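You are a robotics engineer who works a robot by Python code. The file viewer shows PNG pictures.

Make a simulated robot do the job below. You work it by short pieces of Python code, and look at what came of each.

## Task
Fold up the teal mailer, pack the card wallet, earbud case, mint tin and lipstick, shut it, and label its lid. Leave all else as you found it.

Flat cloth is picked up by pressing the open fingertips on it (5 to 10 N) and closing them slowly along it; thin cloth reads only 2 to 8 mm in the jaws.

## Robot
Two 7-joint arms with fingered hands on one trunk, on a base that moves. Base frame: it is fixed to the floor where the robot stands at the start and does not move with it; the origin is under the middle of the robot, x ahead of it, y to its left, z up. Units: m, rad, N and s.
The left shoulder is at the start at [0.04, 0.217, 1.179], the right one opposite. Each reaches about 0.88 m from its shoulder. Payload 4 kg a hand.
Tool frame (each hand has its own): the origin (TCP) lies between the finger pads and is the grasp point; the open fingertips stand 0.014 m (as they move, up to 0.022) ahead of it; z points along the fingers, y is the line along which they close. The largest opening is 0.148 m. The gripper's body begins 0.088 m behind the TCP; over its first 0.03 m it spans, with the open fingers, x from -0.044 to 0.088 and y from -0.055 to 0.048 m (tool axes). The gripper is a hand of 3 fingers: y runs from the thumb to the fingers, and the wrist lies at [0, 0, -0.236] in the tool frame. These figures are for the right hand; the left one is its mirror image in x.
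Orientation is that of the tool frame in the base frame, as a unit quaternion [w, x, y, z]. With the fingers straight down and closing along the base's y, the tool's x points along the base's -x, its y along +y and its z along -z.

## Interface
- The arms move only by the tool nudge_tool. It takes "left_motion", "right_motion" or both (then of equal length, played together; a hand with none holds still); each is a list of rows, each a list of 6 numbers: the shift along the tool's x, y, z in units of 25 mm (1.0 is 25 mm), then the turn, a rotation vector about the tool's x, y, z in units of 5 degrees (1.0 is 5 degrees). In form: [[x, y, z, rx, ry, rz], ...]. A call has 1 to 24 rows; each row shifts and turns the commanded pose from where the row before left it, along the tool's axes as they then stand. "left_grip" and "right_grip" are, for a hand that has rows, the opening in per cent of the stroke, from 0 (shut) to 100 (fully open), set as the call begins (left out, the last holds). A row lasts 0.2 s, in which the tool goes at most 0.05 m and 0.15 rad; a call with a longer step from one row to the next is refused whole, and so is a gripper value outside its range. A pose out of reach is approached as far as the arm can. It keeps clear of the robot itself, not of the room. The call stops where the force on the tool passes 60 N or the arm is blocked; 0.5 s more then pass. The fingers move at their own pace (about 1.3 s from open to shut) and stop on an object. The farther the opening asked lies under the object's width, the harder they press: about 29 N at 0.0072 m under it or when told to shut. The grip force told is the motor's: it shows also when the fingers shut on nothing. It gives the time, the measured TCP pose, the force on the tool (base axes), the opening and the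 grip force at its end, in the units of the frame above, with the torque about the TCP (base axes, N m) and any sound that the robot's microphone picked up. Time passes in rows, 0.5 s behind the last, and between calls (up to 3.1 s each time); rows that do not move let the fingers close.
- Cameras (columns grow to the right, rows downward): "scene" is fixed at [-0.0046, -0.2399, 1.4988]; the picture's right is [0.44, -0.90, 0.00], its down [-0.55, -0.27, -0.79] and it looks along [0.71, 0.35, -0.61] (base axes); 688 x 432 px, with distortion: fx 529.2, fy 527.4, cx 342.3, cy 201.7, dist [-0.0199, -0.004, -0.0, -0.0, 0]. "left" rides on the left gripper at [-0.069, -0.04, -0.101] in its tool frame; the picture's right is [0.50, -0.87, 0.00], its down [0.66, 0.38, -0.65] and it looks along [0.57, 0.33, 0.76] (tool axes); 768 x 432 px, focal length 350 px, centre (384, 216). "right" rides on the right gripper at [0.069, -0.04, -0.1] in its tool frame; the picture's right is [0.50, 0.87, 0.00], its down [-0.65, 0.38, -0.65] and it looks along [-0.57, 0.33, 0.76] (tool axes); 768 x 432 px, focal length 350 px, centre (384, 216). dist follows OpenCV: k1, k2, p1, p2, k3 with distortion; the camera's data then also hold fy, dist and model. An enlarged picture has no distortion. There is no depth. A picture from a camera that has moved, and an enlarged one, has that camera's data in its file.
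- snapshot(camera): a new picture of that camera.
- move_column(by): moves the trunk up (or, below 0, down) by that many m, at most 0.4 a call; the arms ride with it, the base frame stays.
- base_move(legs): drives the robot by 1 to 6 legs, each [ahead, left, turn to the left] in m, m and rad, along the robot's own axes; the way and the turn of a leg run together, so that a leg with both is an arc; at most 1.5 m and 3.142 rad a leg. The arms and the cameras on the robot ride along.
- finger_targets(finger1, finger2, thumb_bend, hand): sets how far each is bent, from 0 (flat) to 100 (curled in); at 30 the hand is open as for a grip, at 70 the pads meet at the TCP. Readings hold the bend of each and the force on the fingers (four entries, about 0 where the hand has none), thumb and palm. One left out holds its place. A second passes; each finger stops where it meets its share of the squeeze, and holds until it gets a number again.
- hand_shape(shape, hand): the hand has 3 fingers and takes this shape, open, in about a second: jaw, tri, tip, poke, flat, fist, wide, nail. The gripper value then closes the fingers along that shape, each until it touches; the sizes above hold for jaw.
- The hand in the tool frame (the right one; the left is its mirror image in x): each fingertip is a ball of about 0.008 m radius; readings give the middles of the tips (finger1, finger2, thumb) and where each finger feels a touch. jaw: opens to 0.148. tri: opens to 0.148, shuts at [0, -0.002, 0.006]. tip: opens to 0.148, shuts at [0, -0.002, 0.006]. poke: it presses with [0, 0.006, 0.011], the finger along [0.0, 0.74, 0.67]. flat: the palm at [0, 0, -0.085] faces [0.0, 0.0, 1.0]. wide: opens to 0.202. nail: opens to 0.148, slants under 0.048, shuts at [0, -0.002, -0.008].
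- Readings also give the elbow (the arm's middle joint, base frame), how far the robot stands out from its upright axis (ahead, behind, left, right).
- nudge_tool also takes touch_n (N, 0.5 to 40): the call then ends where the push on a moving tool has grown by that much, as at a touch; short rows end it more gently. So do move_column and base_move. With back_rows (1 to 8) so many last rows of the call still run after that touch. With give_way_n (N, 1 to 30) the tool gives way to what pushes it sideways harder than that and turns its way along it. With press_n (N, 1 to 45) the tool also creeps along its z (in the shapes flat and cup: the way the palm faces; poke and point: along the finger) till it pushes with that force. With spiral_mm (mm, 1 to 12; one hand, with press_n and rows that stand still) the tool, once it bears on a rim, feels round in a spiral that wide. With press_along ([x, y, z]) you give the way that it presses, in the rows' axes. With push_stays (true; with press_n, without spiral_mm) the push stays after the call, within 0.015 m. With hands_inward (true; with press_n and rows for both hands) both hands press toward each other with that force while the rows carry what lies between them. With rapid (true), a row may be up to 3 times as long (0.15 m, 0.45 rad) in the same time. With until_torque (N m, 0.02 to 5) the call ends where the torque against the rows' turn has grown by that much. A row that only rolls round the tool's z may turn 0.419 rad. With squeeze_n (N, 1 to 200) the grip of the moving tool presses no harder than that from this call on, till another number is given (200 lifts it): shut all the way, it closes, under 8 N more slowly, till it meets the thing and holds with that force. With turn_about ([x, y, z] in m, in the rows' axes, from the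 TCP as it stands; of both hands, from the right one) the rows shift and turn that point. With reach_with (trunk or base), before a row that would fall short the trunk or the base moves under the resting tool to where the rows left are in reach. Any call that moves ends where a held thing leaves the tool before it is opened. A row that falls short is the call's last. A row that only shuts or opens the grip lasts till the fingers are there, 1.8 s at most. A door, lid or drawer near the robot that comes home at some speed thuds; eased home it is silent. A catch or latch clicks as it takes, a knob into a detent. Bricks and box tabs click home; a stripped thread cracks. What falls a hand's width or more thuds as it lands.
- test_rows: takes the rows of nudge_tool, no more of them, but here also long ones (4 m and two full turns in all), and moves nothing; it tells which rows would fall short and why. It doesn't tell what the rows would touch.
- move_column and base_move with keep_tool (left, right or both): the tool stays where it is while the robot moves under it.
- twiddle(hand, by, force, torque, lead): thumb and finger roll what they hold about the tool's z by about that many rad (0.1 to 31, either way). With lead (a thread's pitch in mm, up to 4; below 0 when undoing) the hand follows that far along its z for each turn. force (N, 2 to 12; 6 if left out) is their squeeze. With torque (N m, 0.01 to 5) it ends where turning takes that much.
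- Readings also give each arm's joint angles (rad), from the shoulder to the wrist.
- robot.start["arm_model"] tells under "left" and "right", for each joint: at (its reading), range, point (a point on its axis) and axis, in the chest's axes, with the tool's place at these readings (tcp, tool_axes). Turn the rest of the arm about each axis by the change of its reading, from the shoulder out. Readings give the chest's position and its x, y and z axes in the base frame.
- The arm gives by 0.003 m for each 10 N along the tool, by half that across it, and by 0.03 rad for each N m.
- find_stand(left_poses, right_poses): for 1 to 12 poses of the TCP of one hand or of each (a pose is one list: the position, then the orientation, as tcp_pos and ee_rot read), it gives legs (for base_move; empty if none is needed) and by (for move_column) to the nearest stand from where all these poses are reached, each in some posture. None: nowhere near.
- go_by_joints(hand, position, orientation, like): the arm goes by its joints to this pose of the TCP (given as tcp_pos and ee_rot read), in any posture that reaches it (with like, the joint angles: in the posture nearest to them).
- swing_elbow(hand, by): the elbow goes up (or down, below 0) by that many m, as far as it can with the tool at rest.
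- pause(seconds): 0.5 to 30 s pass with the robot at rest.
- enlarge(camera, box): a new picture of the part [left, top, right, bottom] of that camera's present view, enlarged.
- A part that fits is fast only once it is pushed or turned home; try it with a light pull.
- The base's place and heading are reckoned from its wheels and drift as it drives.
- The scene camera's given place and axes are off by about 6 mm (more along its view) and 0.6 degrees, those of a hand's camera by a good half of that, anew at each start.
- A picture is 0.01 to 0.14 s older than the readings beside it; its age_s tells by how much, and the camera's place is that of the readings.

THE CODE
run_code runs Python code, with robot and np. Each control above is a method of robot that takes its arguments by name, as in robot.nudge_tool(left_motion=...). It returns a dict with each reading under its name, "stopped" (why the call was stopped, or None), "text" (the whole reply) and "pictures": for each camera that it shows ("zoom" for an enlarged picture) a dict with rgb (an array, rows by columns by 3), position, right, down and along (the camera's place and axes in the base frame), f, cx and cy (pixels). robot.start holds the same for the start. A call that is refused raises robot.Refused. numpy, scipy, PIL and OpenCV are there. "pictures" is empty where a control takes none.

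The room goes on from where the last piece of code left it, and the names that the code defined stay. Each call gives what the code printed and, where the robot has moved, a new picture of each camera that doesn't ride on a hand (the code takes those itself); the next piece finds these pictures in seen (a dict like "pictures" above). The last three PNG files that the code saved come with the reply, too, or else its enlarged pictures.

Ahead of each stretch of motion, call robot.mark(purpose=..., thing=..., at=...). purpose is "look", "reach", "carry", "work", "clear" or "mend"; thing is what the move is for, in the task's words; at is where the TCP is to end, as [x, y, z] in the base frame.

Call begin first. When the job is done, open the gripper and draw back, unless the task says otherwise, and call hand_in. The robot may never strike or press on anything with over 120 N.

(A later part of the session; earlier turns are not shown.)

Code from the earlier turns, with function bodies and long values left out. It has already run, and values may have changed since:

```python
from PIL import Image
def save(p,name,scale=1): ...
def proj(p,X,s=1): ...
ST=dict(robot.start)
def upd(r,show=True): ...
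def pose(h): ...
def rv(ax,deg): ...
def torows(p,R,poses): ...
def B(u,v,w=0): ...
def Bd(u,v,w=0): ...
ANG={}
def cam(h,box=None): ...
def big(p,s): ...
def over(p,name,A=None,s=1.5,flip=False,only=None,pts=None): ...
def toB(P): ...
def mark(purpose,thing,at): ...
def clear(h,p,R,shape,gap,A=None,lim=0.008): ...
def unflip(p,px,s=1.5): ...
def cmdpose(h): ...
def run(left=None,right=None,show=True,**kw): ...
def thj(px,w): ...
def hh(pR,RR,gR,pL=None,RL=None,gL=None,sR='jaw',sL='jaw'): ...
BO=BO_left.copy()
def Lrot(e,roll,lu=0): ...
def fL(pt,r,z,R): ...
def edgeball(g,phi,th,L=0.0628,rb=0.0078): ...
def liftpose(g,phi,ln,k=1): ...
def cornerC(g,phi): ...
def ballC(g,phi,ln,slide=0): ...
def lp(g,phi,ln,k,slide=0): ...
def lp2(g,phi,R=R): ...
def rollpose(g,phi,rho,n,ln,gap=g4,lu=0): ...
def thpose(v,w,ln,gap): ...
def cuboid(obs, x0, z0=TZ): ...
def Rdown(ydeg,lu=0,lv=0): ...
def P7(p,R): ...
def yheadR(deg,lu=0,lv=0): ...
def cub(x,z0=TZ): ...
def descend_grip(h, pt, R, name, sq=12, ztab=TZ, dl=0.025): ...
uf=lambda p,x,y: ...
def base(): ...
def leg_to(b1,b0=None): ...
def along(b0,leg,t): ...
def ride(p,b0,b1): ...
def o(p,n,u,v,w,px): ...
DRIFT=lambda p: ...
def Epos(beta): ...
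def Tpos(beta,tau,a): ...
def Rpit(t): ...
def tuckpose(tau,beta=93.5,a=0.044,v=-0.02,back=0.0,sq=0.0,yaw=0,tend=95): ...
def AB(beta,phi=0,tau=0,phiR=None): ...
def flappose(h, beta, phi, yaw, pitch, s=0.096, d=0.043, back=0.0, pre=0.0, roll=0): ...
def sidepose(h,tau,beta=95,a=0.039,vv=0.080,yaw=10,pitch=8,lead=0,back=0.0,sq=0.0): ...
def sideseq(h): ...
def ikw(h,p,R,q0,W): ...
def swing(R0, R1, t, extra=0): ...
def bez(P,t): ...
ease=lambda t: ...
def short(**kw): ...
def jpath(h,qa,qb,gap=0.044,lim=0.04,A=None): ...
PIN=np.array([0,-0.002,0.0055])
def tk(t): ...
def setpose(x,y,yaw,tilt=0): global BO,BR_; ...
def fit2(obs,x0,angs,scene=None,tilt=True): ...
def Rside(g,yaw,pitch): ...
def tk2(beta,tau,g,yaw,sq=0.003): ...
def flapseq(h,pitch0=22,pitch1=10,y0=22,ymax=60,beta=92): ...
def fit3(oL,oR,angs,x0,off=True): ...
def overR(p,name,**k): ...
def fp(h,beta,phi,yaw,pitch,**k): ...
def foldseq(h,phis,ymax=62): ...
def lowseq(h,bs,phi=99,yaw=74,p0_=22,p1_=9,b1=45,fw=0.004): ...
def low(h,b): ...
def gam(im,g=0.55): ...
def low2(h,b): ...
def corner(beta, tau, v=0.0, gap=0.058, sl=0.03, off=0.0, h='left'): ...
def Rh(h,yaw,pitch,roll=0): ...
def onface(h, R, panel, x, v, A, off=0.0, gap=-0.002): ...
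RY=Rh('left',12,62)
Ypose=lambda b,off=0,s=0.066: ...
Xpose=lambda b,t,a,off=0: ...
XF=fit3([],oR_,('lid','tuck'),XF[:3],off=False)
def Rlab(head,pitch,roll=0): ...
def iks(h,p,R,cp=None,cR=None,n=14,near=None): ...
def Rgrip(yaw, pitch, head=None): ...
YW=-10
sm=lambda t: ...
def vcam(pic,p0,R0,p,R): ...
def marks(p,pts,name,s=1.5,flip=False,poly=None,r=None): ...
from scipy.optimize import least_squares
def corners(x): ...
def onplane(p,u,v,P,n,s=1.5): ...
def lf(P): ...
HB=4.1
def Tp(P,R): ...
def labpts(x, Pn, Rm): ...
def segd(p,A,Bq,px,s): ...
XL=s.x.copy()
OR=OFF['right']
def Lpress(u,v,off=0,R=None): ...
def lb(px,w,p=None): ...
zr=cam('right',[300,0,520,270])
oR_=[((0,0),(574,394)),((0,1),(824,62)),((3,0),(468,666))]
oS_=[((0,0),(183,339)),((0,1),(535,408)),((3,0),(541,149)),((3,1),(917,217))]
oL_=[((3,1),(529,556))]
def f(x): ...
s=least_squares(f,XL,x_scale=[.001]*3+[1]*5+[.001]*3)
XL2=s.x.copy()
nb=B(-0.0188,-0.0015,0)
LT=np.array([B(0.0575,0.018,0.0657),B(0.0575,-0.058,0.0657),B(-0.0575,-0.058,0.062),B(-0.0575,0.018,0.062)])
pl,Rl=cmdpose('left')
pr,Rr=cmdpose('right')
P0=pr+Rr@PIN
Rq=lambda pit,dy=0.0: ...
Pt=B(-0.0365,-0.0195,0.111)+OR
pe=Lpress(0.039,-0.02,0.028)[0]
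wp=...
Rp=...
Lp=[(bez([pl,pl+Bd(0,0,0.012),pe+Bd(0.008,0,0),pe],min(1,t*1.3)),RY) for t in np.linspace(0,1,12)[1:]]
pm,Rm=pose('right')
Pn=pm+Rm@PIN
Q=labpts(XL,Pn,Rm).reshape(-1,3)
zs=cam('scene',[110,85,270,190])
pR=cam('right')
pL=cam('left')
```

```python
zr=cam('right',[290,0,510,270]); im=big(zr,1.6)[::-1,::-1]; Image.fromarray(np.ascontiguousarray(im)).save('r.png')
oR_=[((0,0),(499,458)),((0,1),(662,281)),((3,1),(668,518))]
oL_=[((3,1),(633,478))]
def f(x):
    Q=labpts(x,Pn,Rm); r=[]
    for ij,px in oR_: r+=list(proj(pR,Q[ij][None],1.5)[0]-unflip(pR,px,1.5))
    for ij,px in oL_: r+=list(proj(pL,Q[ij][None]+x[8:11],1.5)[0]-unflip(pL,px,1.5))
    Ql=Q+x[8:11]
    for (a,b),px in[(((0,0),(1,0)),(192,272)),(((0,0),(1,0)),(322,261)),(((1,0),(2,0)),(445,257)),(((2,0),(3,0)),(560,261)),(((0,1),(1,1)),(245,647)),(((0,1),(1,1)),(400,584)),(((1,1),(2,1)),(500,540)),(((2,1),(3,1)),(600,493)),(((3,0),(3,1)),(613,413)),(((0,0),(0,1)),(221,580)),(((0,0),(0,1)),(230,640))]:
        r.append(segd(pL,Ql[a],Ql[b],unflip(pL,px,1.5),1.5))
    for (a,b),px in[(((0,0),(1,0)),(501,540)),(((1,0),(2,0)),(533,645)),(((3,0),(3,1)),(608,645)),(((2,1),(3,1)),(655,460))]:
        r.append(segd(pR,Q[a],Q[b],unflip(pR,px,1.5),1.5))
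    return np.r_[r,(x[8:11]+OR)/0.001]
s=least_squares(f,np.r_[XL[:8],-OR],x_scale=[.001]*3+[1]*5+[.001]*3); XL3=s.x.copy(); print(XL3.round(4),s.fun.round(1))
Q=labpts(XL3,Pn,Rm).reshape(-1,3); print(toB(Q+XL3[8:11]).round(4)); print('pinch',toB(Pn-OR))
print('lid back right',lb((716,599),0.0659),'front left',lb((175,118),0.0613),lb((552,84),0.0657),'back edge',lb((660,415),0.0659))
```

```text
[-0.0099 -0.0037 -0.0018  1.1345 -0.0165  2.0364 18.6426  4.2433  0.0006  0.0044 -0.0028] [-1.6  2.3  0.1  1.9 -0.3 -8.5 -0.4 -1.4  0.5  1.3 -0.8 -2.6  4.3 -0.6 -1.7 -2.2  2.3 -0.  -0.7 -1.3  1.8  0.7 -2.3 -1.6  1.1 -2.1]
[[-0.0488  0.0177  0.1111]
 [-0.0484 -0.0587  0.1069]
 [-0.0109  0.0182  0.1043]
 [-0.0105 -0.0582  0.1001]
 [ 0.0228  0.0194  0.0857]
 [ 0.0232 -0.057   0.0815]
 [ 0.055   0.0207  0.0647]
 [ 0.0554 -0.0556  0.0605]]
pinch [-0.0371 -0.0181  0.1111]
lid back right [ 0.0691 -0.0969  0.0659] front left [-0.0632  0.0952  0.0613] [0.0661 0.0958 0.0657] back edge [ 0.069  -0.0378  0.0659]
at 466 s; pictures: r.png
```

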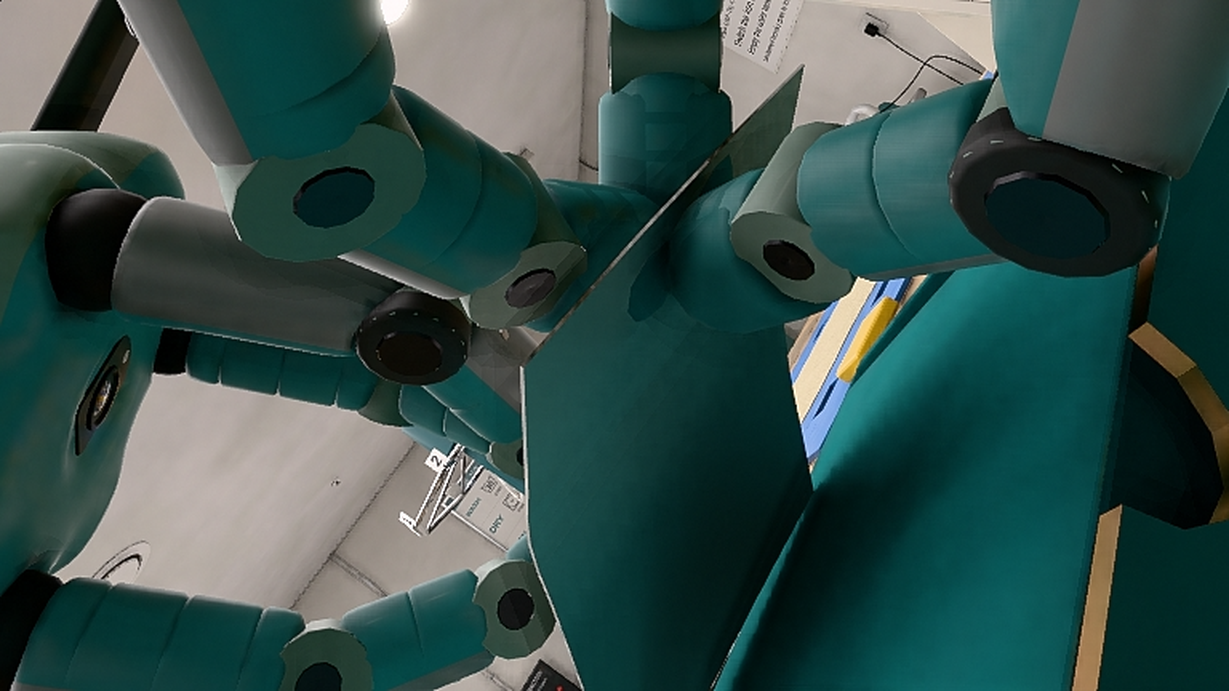

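```python
pr,Rr=cmdpose('right'); pl,Rl=cmdpose('left'); P0=pr+Rr@PIN; dP=P0-Pn; print(toB(P0-OR))
Rq2=lambda pit,ro,dy: rv(Bd(1,0,0),ro)@Rgrip(YW,pit,HB+dy)
Pf=B(-0.041,-0.019,0.0895)+OR+dP
Rp=[]
for t in np.linspace(0,1,7)[1:]:
    k=min(1,t*2)
    Rp.append(Tp(bez([P0,P0+Bd(0,-0.0008,-0.008),Pf+Bd(0.001,0,0.003),Pf],t),Rq2(10+16*t,0.8-3.0*k,-0.3-1.0*k)))
pe=Lpress(0.039,-0.02,0.008)[0]
Lp=[(pl+(pe-pl)*sm(t),RY) for t in np.linspace(0,1,7)[1:]]
print(short(left_motion=torows(pl,Rl,Lp),right_motion=torows(pr,Rr,Rp)))
for (p,R),(p2,R2) in zip(Rp,Lp):
    print(toB(p+R@PIN-OR).round(3),toB(p2).round(3),clear('right',p-OR,R,'jaw',0.004,lim=0.012),hh(p-OR,R,0.0,p2,R2,0.0))
mark('carry','label',Rp[-1][0])
r=run(left=Lp,right=Rp,touch_n=3)
print(ST['right_joint angles'],ST['right_fingertips'],ST.get('right_touch'))
pm,Rm=pose('right'); Pn=pm+Rm@PIN; print(toB(Pn-OR))
zs=cam('scene',[110,85,270,190]); save(zs,'z1.png',1.6)
pR=cam('right'); overR(pR,'r.png',only=[],pts=LT)
pL=cam('left'); over(pL,'l.png',flip=True,only=['lid'],pts=LT)
```

```text
[-0.036  -0.0194  0.1113]
ok
[-0.036 -0.02   0.107] [ 0.037 -0.017  0.106] ['front/th.mid 10'] L.th.mid/R.f1.tip0 21
[-0.037 -0.02   0.103] [ 0.037 -0.017  0.103] ['front/th.mid 8'] L.th.mid/R.f1.tip0 22
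[-0.038 -0.02   0.099] [ 0.037 -0.017  0.099] ['front/th.mid 7', 'lid/th.mid 12'] L.th.mid/R.f1.tip0 23
[-0.038 -0.02   0.095] [ 0.037 -0.017  0.095] ['front/th.mid 6', 'lid/th.mid 10', 'tuck/th.mid 11'] L.th.prox0/R.f1.tip 23
[-0.039 -0.02   0.092] [ 0.038 -0.017  0.091] ['front/th.mid 5', 'lid/th.mid0 9', 'tuck/th.mid 10'] L.th.prox0/R.f1.tip 23
[-0.04 -0.02  0.09] [ 0.038 -0.017  0.089] ['front/th.mid 5', 'lid/th.mid0 9', 'tuck/th.mid0 10'] L.th.prox0/R.f1.tip 24
t 467.9 stopped: None
  left [0.7768 0.5167 0.9431] F [0.0, 0.2, 1.1] T [-0.04, 0.03, 0.02] gap 0.0001 gf 8.3 ff [0.1, 0.1, 0.0, 0.0, 0.1, 0.0]
  right [0.6932 0.5071 0.949 ] F [0.0, 0.2, 0.3] T [0.0, 0.01, -0.02] gap 0.004 gf 7.8 ff [0.0, 0.1, 0.0, 0.0, 5.2, 0.1]
  | left joints allow a turn about the tool's z of: [4.712, -1.222]
  | right joints allow a turn about the tool's z of: [0.175, -5.934]
[0.332, 0.082, -1.136, 2.126, -0.019, -2.066, 1.546] [[0.0064, 0.0037, 0.0045], [-0.0061, 0.0015, 0.005], [-0.0006, -0.0103, 0.0042]] [None, None, [-0.0002, -0.0038, 0.0049]]
[-0.0399 -0.0193  0.0896]
at 468 s; pictures: scene, z1.png, r.png, l.png
```

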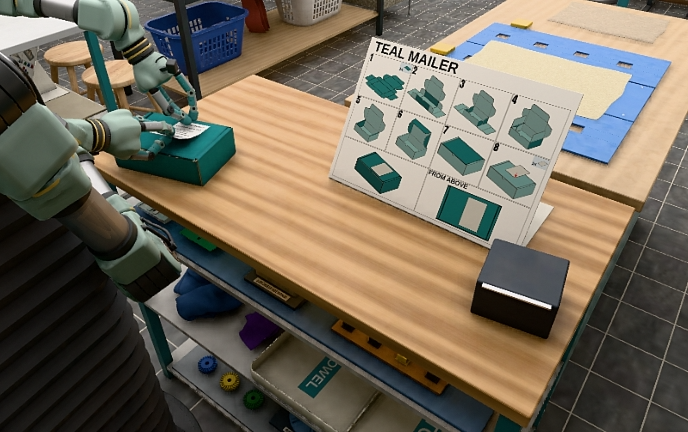

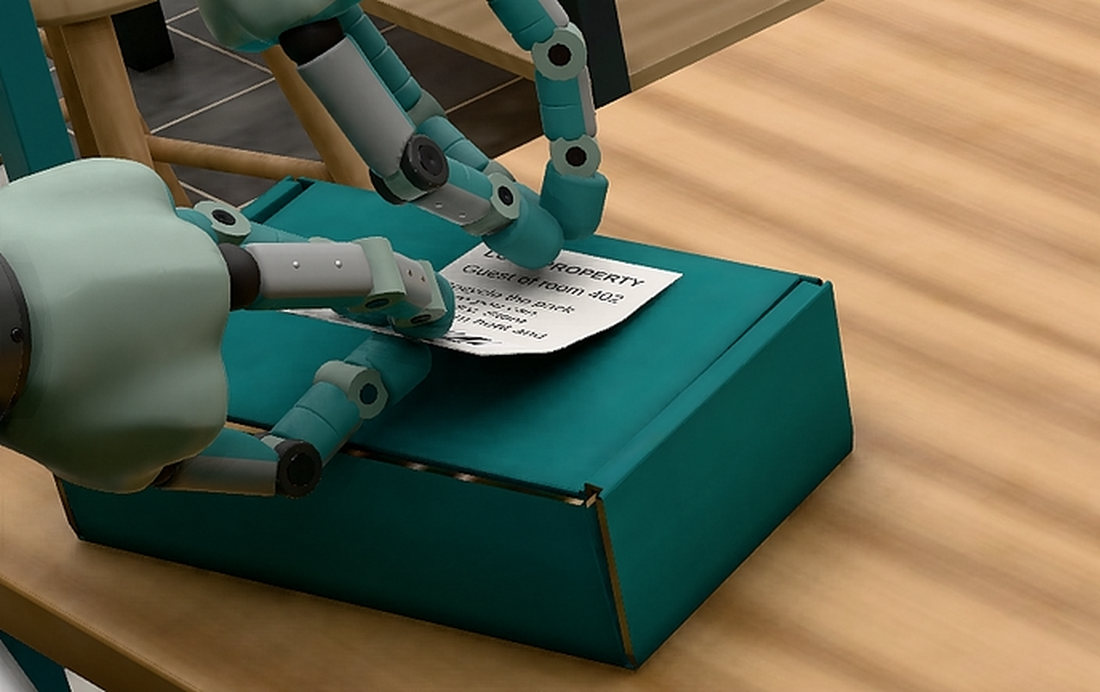

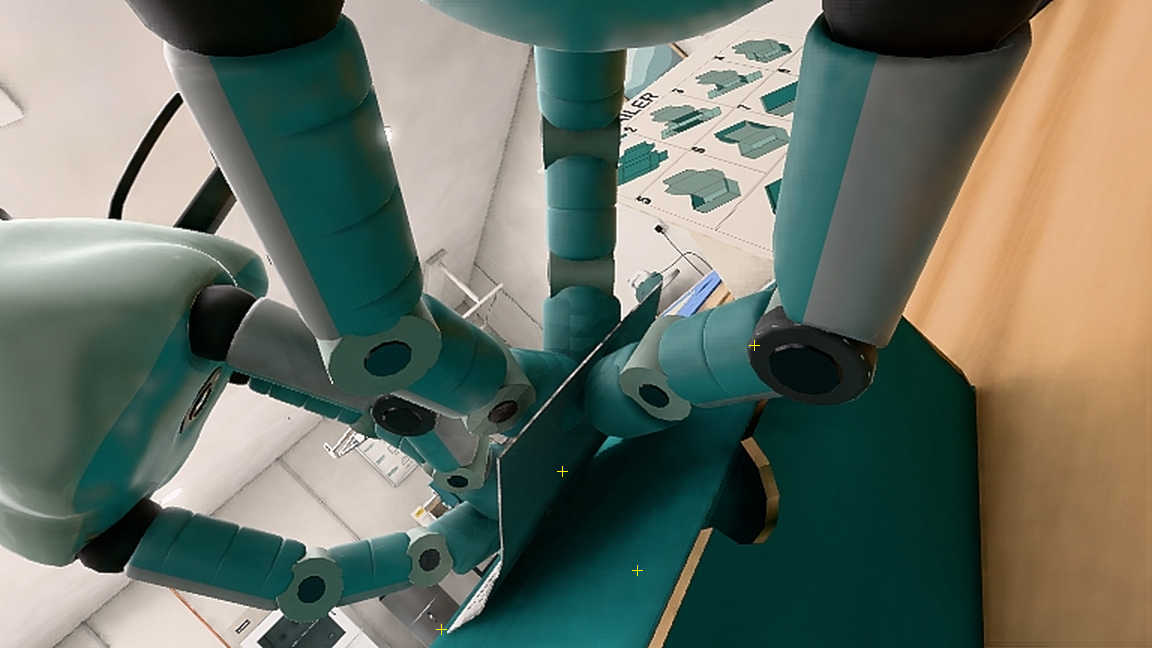

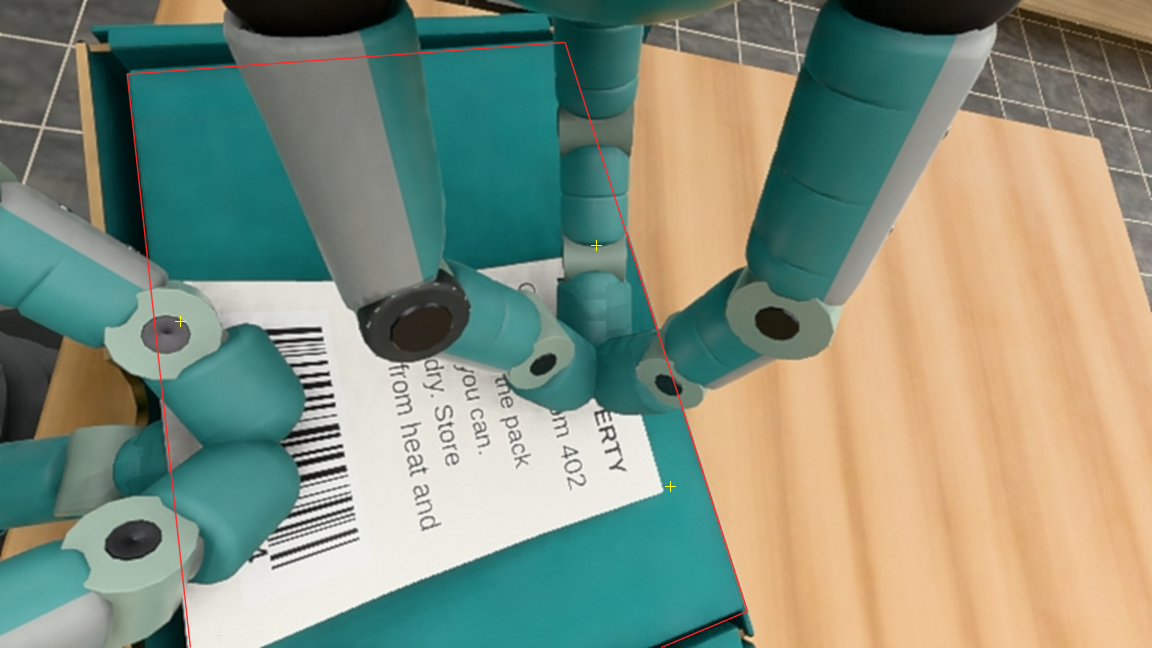

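```python
pr,Rr=cmdpose('right'); pl,Rl=cmdpose('left')
Rp=[(pr+Bd(0.003,0.0005,0)*k,Rr) for k in(0.5,1,1,1,1,1)]
Lp=[(pl+Bd(0,0,-d),Rl) for d in(0.0005,0.002,0.0045,0.007,0.009,0.0105)]
mark('work','label',pl+Bd(0,0,-0.011))
r=run(left=Lp,right=Rp,touch_n=4)
pL=cam('left'); print('far right',lb((662,492),0.066)); over(pL,'l.png',flip=True,only=['lid'],pts=LT)
print(toB(pose('left')[0]),toB(pose('right')[0]+pose('right')[1]@PIN-OR))
```

```text
t 469.5 stopped: None
  left [0.7771 0.5168 0.9341] F [-0.2, 0.7, 2.5] T [0.03, 0.01, 0.01] gap 0.0001 gf 8.2 ff [0.1, 0.0, 0.1, 0.0, 0.0, 0.0]
  right [0.6939 0.5069 0.9488] F [0.8, -0.3, -0.6] T [0.0, 0.04, 0.02] gap 0.004 gf 8.2 ff [0.0, 0.1, 0.0, 0.0, 5.3, 0.0]
  | left joints allow a turn about the tool's z of: [4.712, -1.222]
  | right joints allow a turn about the tool's z of: [0.349, -5.934]
far right [ 0.0503 -0.0578  0.066 ]
[ 0.0381 -0.0176  0.0796] [-0.0392 -0.0195  0.0894]
at 470 s; pictures: scene, l.png
```

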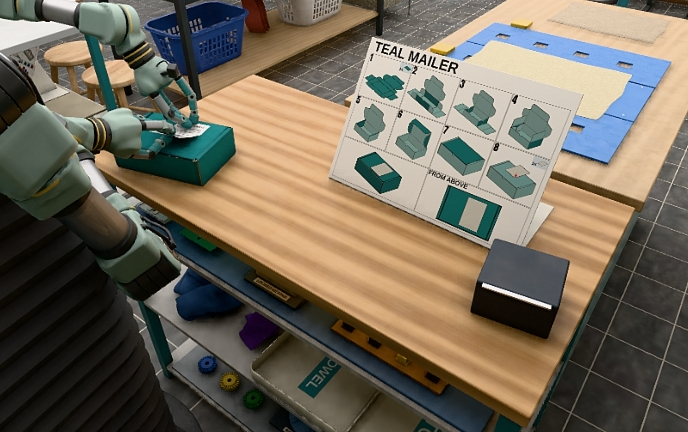

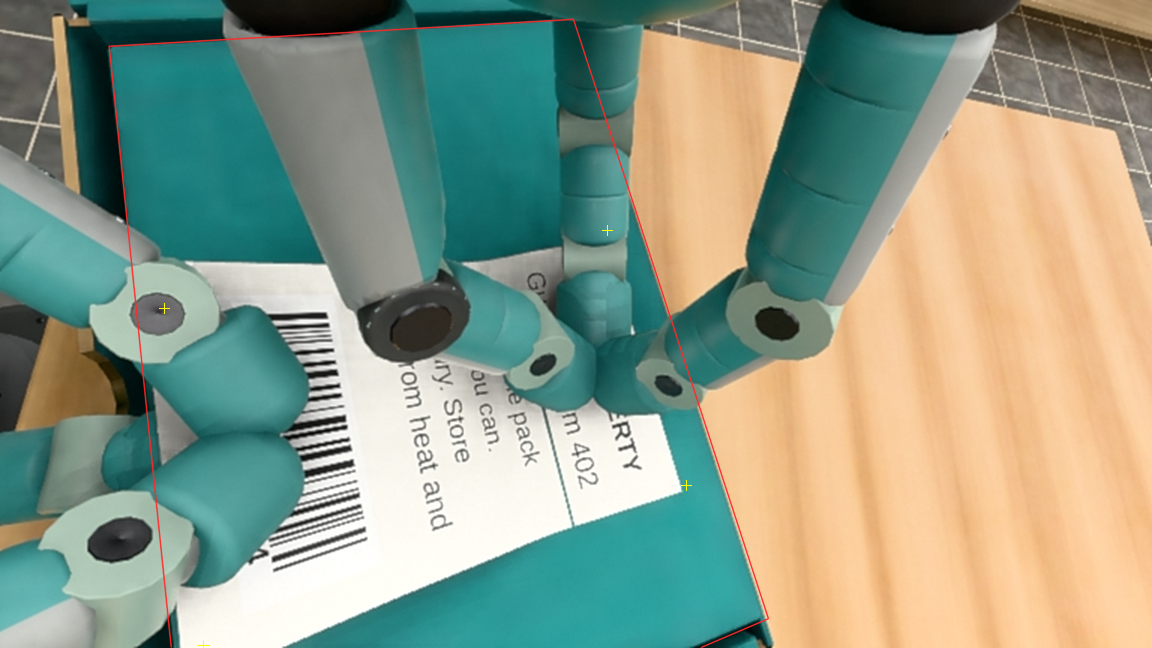

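```python
pl,Rl=cmdpose('left'); dn=[float(x) for x in Rl.T@np.array([0,0,-1.0])]
mark('work','label',pl+Bd(0,0,-0.003))
r=upd(robot.nudge_tool(left_motion=[[0.0]*6]*8,press_n=22,press_along=dn,push_stays=True,squeeze_n=25))
print(toB(pose('left')[0]),ST['left_fingertips'],ST['right_fingertips'])
zs=cam('scene',[110,85,270,190]); save(zs,'z1.png',1.6)
pR=cam('right'); overR(pR,'r.png',only=[],pts=LT)
pL=cam('left'); over(pL,'l.png',flip=True,only=['lid'],pts=LT)
```

```text
t 471.3 stopped: None
  left [0.7763 0.5164 0.9319] F [-3.3, 2.7, 21.5] T [0.01, 0.13, -0.04] gap 0.0001 gf 25.4 ff [0.0, 0.0, 0.1, 0.1, 0.0, 0.1]
  right [0.6937 0.507  0.9489] F [3.0, 0.4, -1.0] T [0.0, -0.01, 0.01] gap 0.0039 gf 7.4 ff [0.1, 0.1, 0.1, 0.0, 5.2, 0.1]
  | left joints allow a turn about the tool's z of: [4.712, -1.222]
[ 0.0372 -0.0179  0.0774] [[-0.0058, 0.0023, 0.0056], [0.0041, 0.0039, 0.0049], [-0.0001, -0.0046, 0.0045]] [[0.0064, 0.0037, 0.0045], [-0.0061, 0.0015, 0.005], [-0.0006, -0.0103, 0.0042]]
at 471 s; pictures: scene, z1.png, r.png, l.png
```

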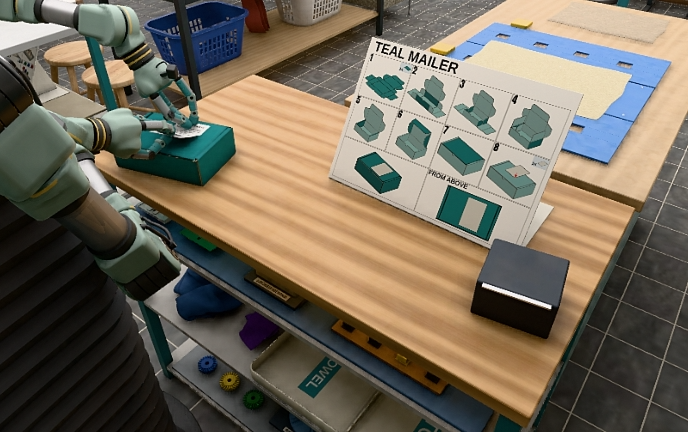

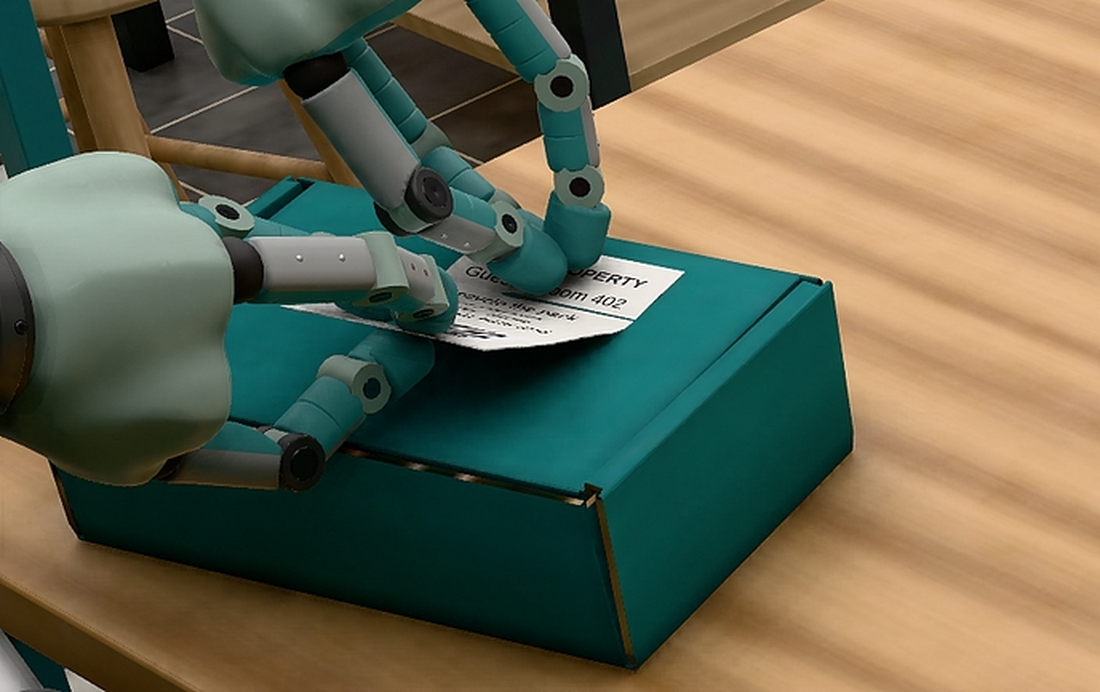

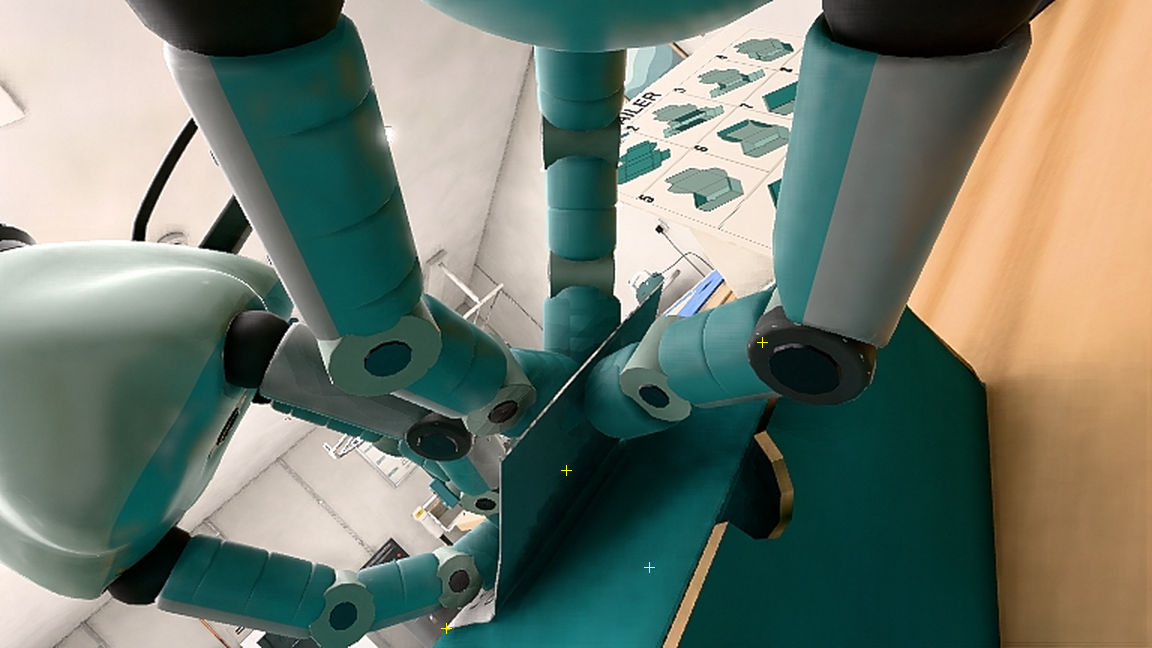

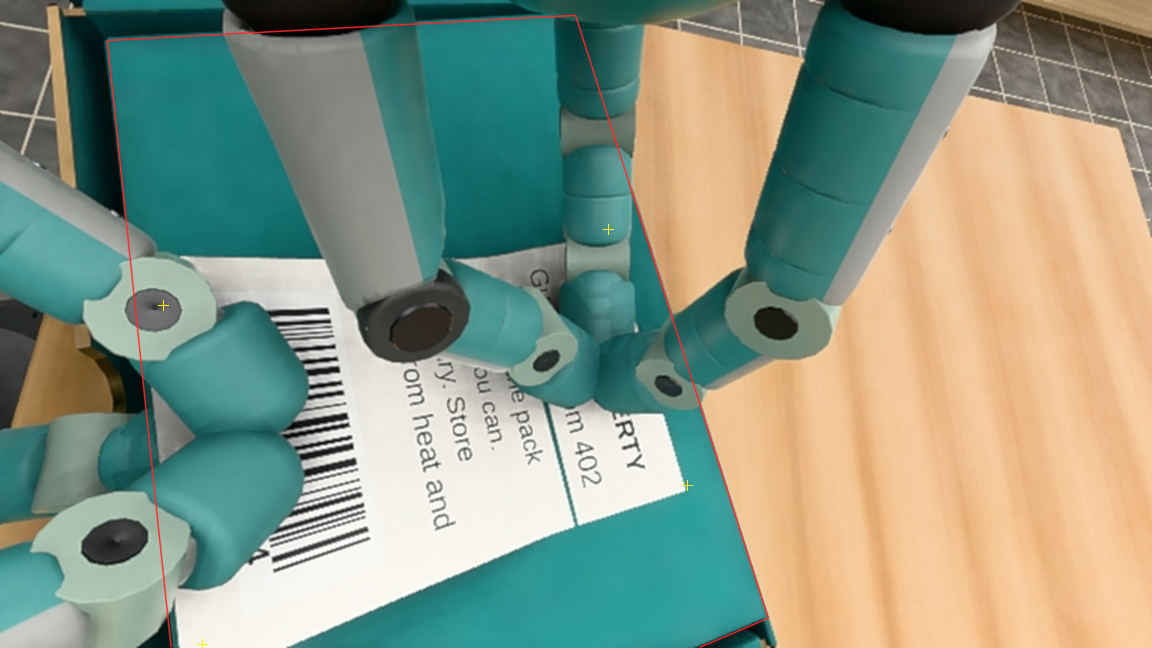

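```python
pr,Rr=cmdpose('right'); plm,Rlm=pose('left')
for g,d in((0.02,0.006),(0.024,0.008),(0.028,0.010)):
    p=pr+Rr[:,1]*d; print(g,hh(p-OR,Rr,g,plm,Rlm,0.0),clear('right',p-OR,Rr,'jaw',g,lim=0.012))
Rp=[(pr+Rr[:,1]*0.0075,Rr)]+[(pr+Rr[:,1]*0.0085,Rr)]*2
print(short(right_motion=torows(pr,Rr,Rp)))
```

```text
0.02 L.th.prox0/R.f1.tip0 3 ['front/th.mid 5', 'lid/th.mid0 8', 'tuck/th.mid0 9']
0.024 L.th.prox0/R.f1.tip0 0 ['front/th.mid 6', 'lid/th.mid0 8', 'tuck/th.mid0 10']
0.028 L.th.prox0/R.f1.tip0 -2 ['front/th.mid 6', 'lid/th.mid0 9', 'tuck/th.mid0 10']
ok
at 471 s; pictures: scene
```

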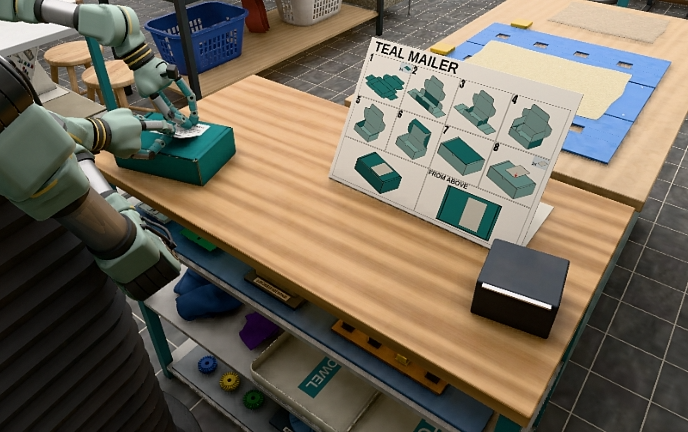

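```python
g=0.016; p=pr+Rr[:,1]*0.004; print(hh(p-OR,Rr,g,plm,Rlm,0.0),clear('right',p-OR,Rr,'jaw',g,lim=0.012))
Rp=[(p,Rr)]*3
mark('clear','label',p)
r=run(right=Rp,right_grip=11)
print(ST['right_fingertips'],ST.get('right_touch'),r.get('right_mean force'))
zs=cam('scene',[135,110,215,165]); save(zs,'z1.png',1.6)
zr=cam('right',[290,0,510,270]); im=big(zr,1.6)[::-1,::-1]; Image.fromarray(np.ascontiguousarray(im)).save('r.png')
pL=cam('left'); over(pL,'l.png',flip=True,only=['lid'],pts=LT)
```

```text
L.th.prox0/R.f1.tip0 6 ['front/th.mid 4', 'lid/th.mid0 7', 'tuck/th.mid0 9']
t 473.2 stopped: None
  left [0.7763 0.5164 0.9319] F [-3.4, 2.3, 21.6] T [0.01, 0.15, -0.03] gap 0.0001 gf 25.7 ff [0.1, 0.1, 0.0, 0.0, 0.0, 0.1]
  right [0.6964 0.5069 0.9523] F [-0.7, 2.1, -0.3] T [0.0, -0.02, 0.03] gap 0.0186 gf 0.1 ff [0.0, 0.0, 0.0, 0.0, 0.7, 0.0]
  | right joints allow a turn about the tool's z of: [0.349, -6.283]
[[0.013, 0.0076, 0.0067], [-0.0141, 0.0078, 0.0062], [0.0002, -0.0199, 0.0058]] [None, None, [-0.0004, -0.0118, 0.0071]] [0.45, 0.83, -0.09]
at 473 s; pictures: scene, z1.png, r.png, l.png
```

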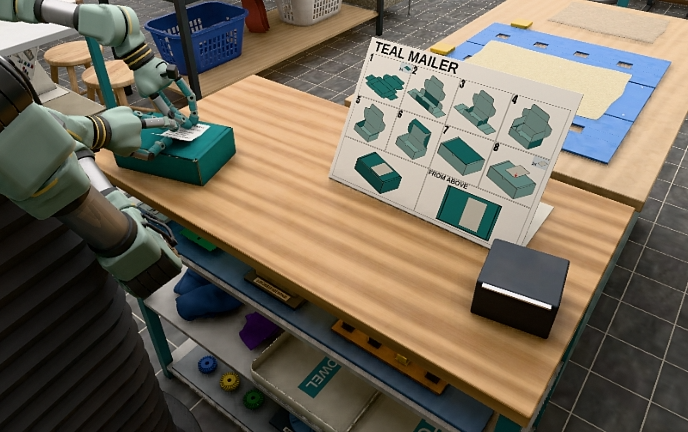

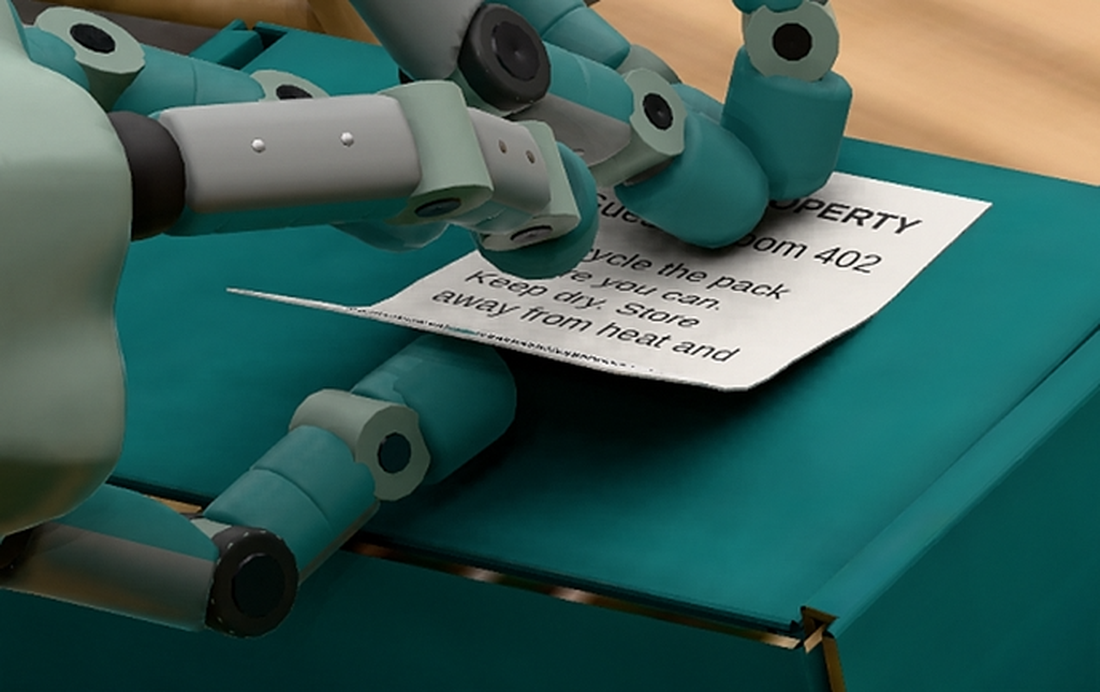

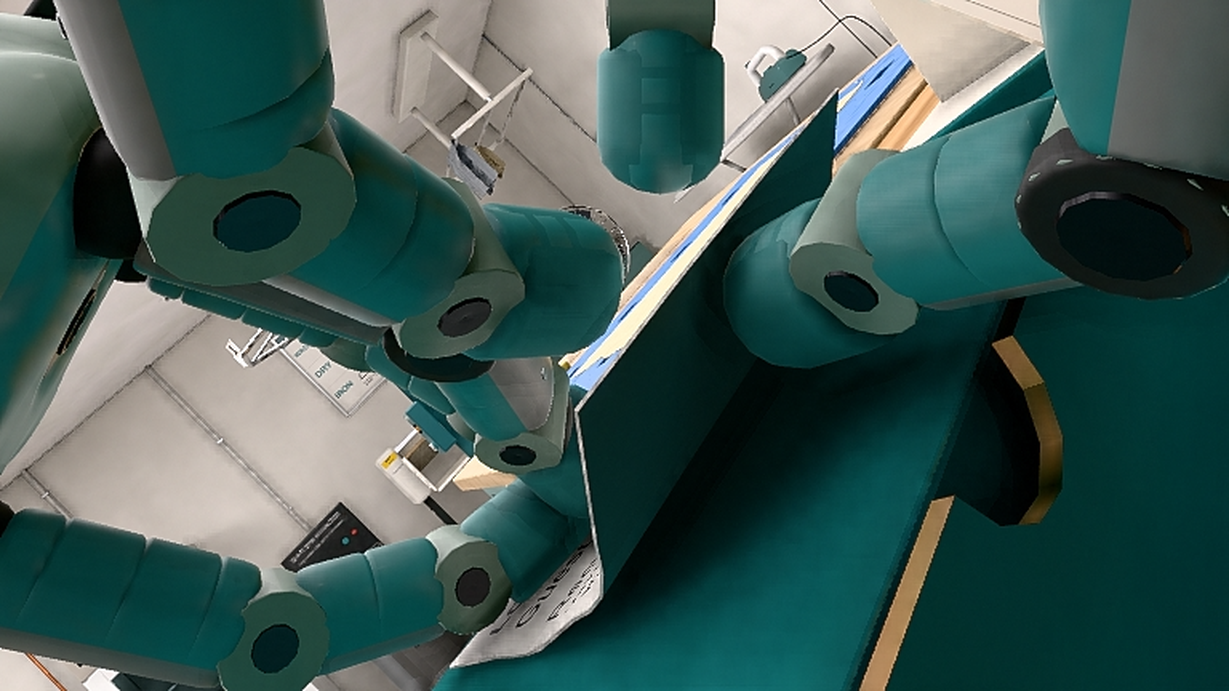

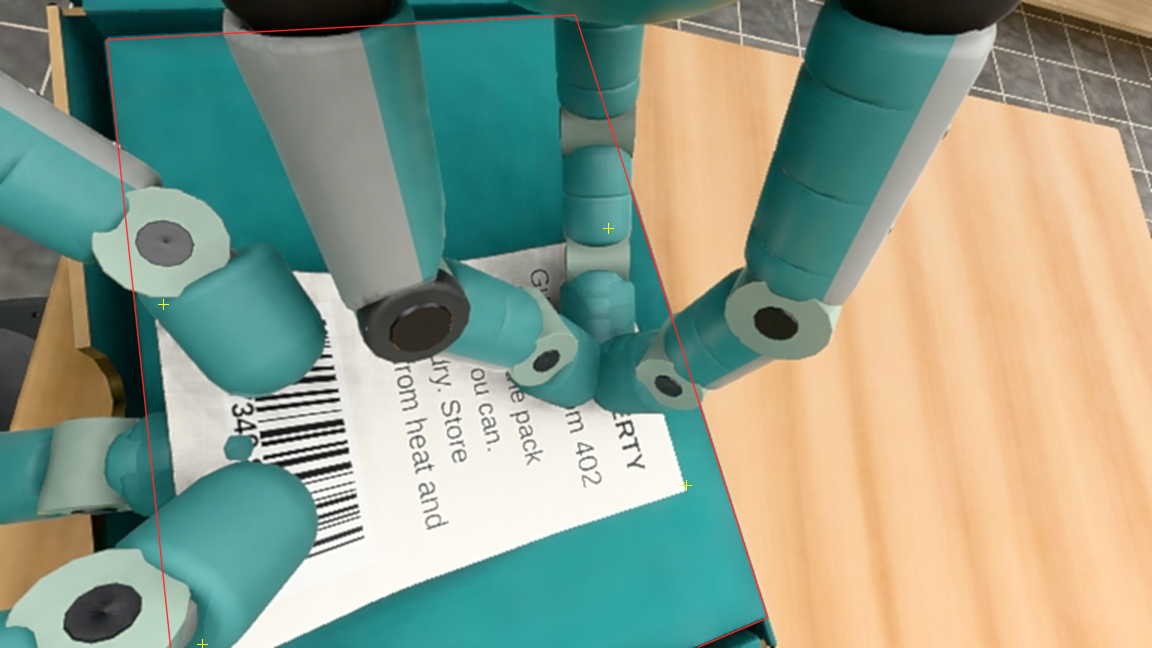

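```python
pr,Rr=cmdpose('right')
offs=[(-0.003,0,0),(-0.006,0,0),(-0.009,0,0),(-0.012,0,0),(-0.016,0,0.0003),(-0.020,0,0.0006),(-0.025,0,0.001),(-0.031,0,0.0015)]
Rp=[(pr+Bd(*o_),Rr) for o_ in offs]
print(short(right_motion=torows(pr,Rr,Rp)))
for p,R in Rp[::2]: print(clear('right',p-OR,R,'jaw',[0.015,0.015,0.023],lim=0.012))
mark('clear','label',Rp[-1][0])
r=run(right=Rp,touch_n=10)
print(ST['right_fingertips'],ST.get('right_touch'),toB(pose('right')[0]-OR))
zs=cam('scene',[110,85,270,190]); save(zs,'z1.png',1.6)
zr=cam('right',[290,0,510,270]); im=big(zr,1.6)[::-1,::-1]; Image.fromarray(np.ascontiguousarray(im)).save('r.png')
pL=cam('left'); over(pL,'l.png',flip=True,only=['lid'],pts=LT)
```

```text
ok
['front/th.mid 4', 'lid/th.tip 6', 'tuck/th.tip 8']
['front/th.mid0 5', 'lid/th.tip 7', 'tuck/th.tip 8']
['front/th.tip 6', 'lid/th.tip 8', 'tuck/th.tip 9']
['front/th.tip 8', 'lid/th.tip0 10', 'tuck/th.tip0 11']
t 474.8 stopped: stopped in row 6 (right hand): the force on the tool changed by as much as was asked; the commanded pose now lies on the row's line, as far along as the tool got
  left [0.7758 0.5163 0.9319] F [-4.3, 3.2, 21.8] T [0.01, 0.17, -0.01] gap 0.0001 gf 24.9 ff [0.1, 0.1, 0.1, 0.0, 0.0, 0.0]
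  right [0.6906 0.5046 0.9515] F [2.5, -0.2, -1.3] T [0.01, -0.04, -0.01] gap 0.0191 gf 0.1 ff [0.0, 0.0, 0.0, 0.1, 0.6, 0.0]
  | right joints allow a turn about the tool's z of: [0.175, -5.934]
  | stopped in row 6 (right hand): the force on the tool changed by as much as was asked; the commanded pose now lies on the row's line, as far along as the tool got
[[0.013, 0.0076, 0.0067], [-0.0141, 0.0078, 0.0062], [0.0, -0.0147, 0.0056]] [None, None, [-0.0001, -0.0089, 0.0041]] [-0.0467 -0.0204  0.0962]
at 475 s; pictures: scene, z1.png, r.png, l.png
```

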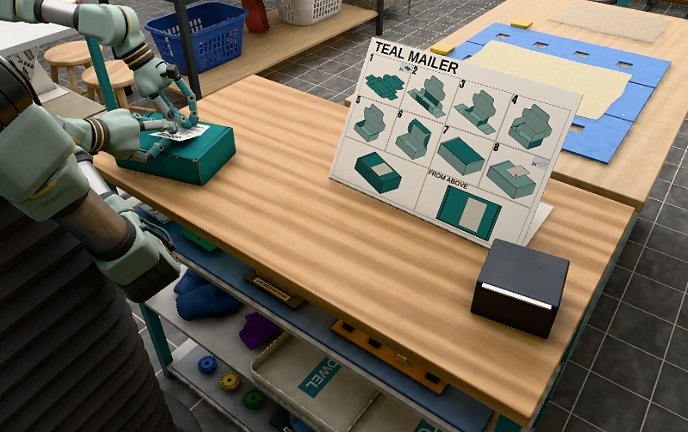

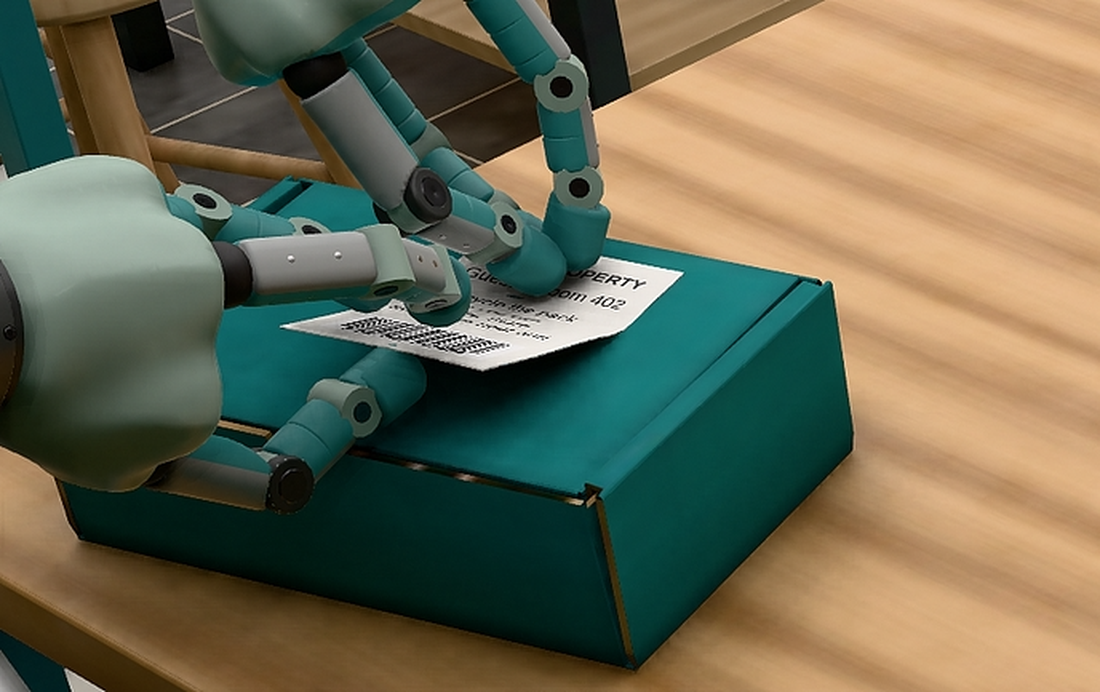

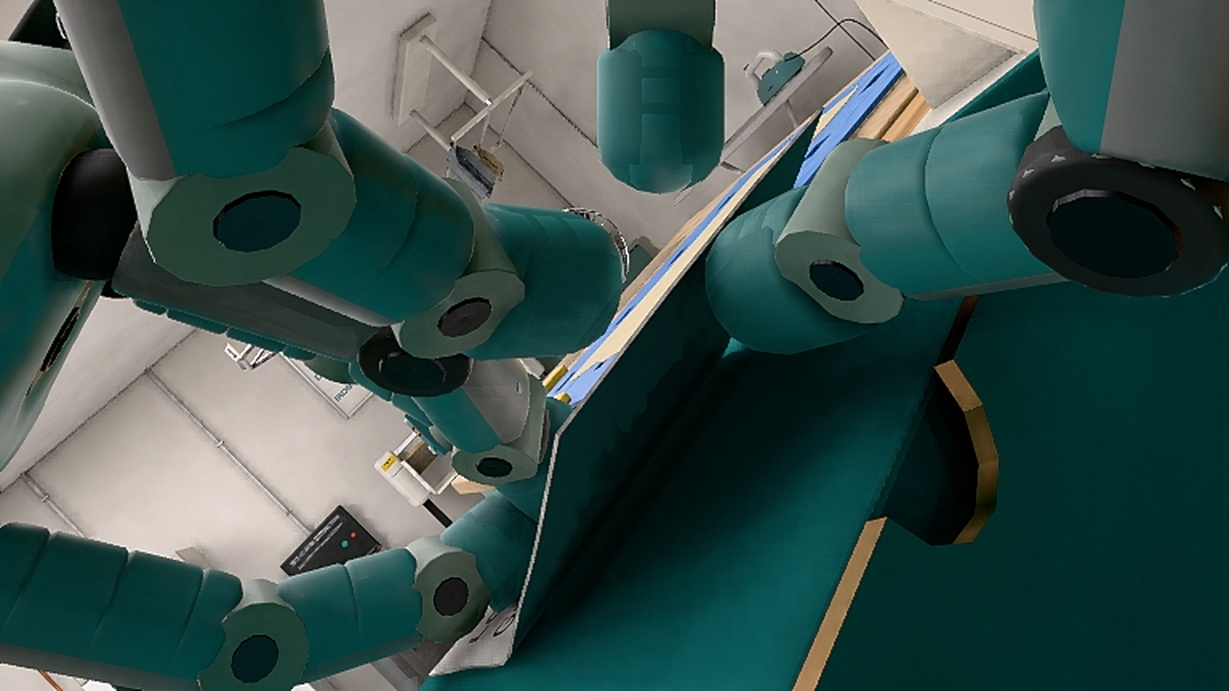

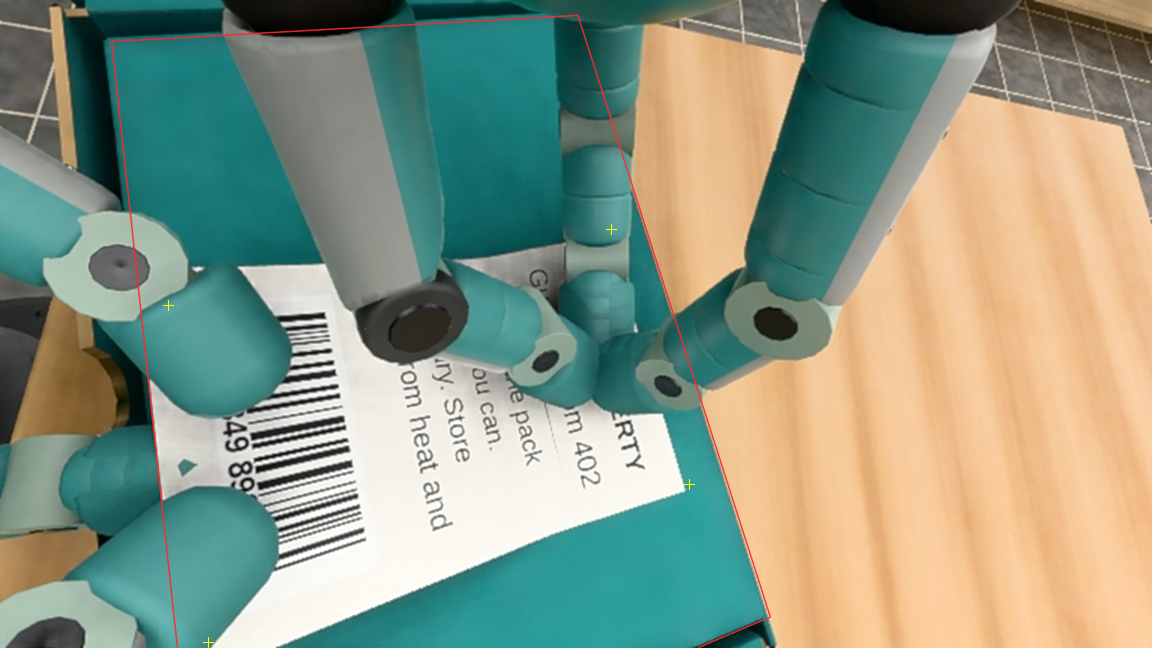

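```python
pr,Rr=cmdpose('right')
offs=[(-0.003,0,0),(-0.006,0,0),(-0.009,0,0),(-0.012,0,0),(-0.015,0,0),(-0.018,0,0),(-0.021,0,0),(-0.025,0,0),(-0.030,0,0),(-0.035,0,0)]
Rp=[(pr+Bd(*o_),Rr) for o_ in offs]
print(short(right_motion=torows(pr,Rr,Rp)))
mark('clear','label',Rp[-1][0])
r=run(right=Rp,touch_n=14)
print(ST['right_fingertips'],ST.get('right_touch'),toB(pose('right')[0]-OR))
zs=cam('scene',[110,85,270,190]); save(zs,'z1.png',1.6)
zr=cam('right',[290,0,510,270]); im=big(zr,1.6)[::-1,::-1]; Image.fromarray(np.ascontiguousarray(im)).save('r.png')
pL=cam('left'); over(pL,'l.png',flip=True,only=['lid'],pts=LT)
```

```text
ok
t 477.4 stopped: None
  left [0.7758 0.5162 0.9319] F [-4.3, 3.6, 21.5] T [0.06, 0.15, -0.01] gap 0.0001 gf 24.9 ff [0.0, 0.1, 0.1, 0.0, 0.0, 0.0]
  right [0.655  0.5039 0.9517] F [-0.3, -0.3, 0.5] T [-0.02, -0.02, 0.0] gap 0.0164 gf 0.1 ff [0.0, 0.0, 0.0, 0.0, 0.0, 0.0]
  | right joints allow a turn about the tool's z of: [0.0, -5.585]
[[0.0141, 0.0079, 0.0055], [-0.0141, 0.0078, 0.0062], [0.0005, -0.0155, 0.0068]] [None, None, [-0.0001, -0.0089, 0.0041]] [-0.0822 -0.0185  0.0964]
at 477 s; pictures: scene, z1.png, r.png, l.png
```

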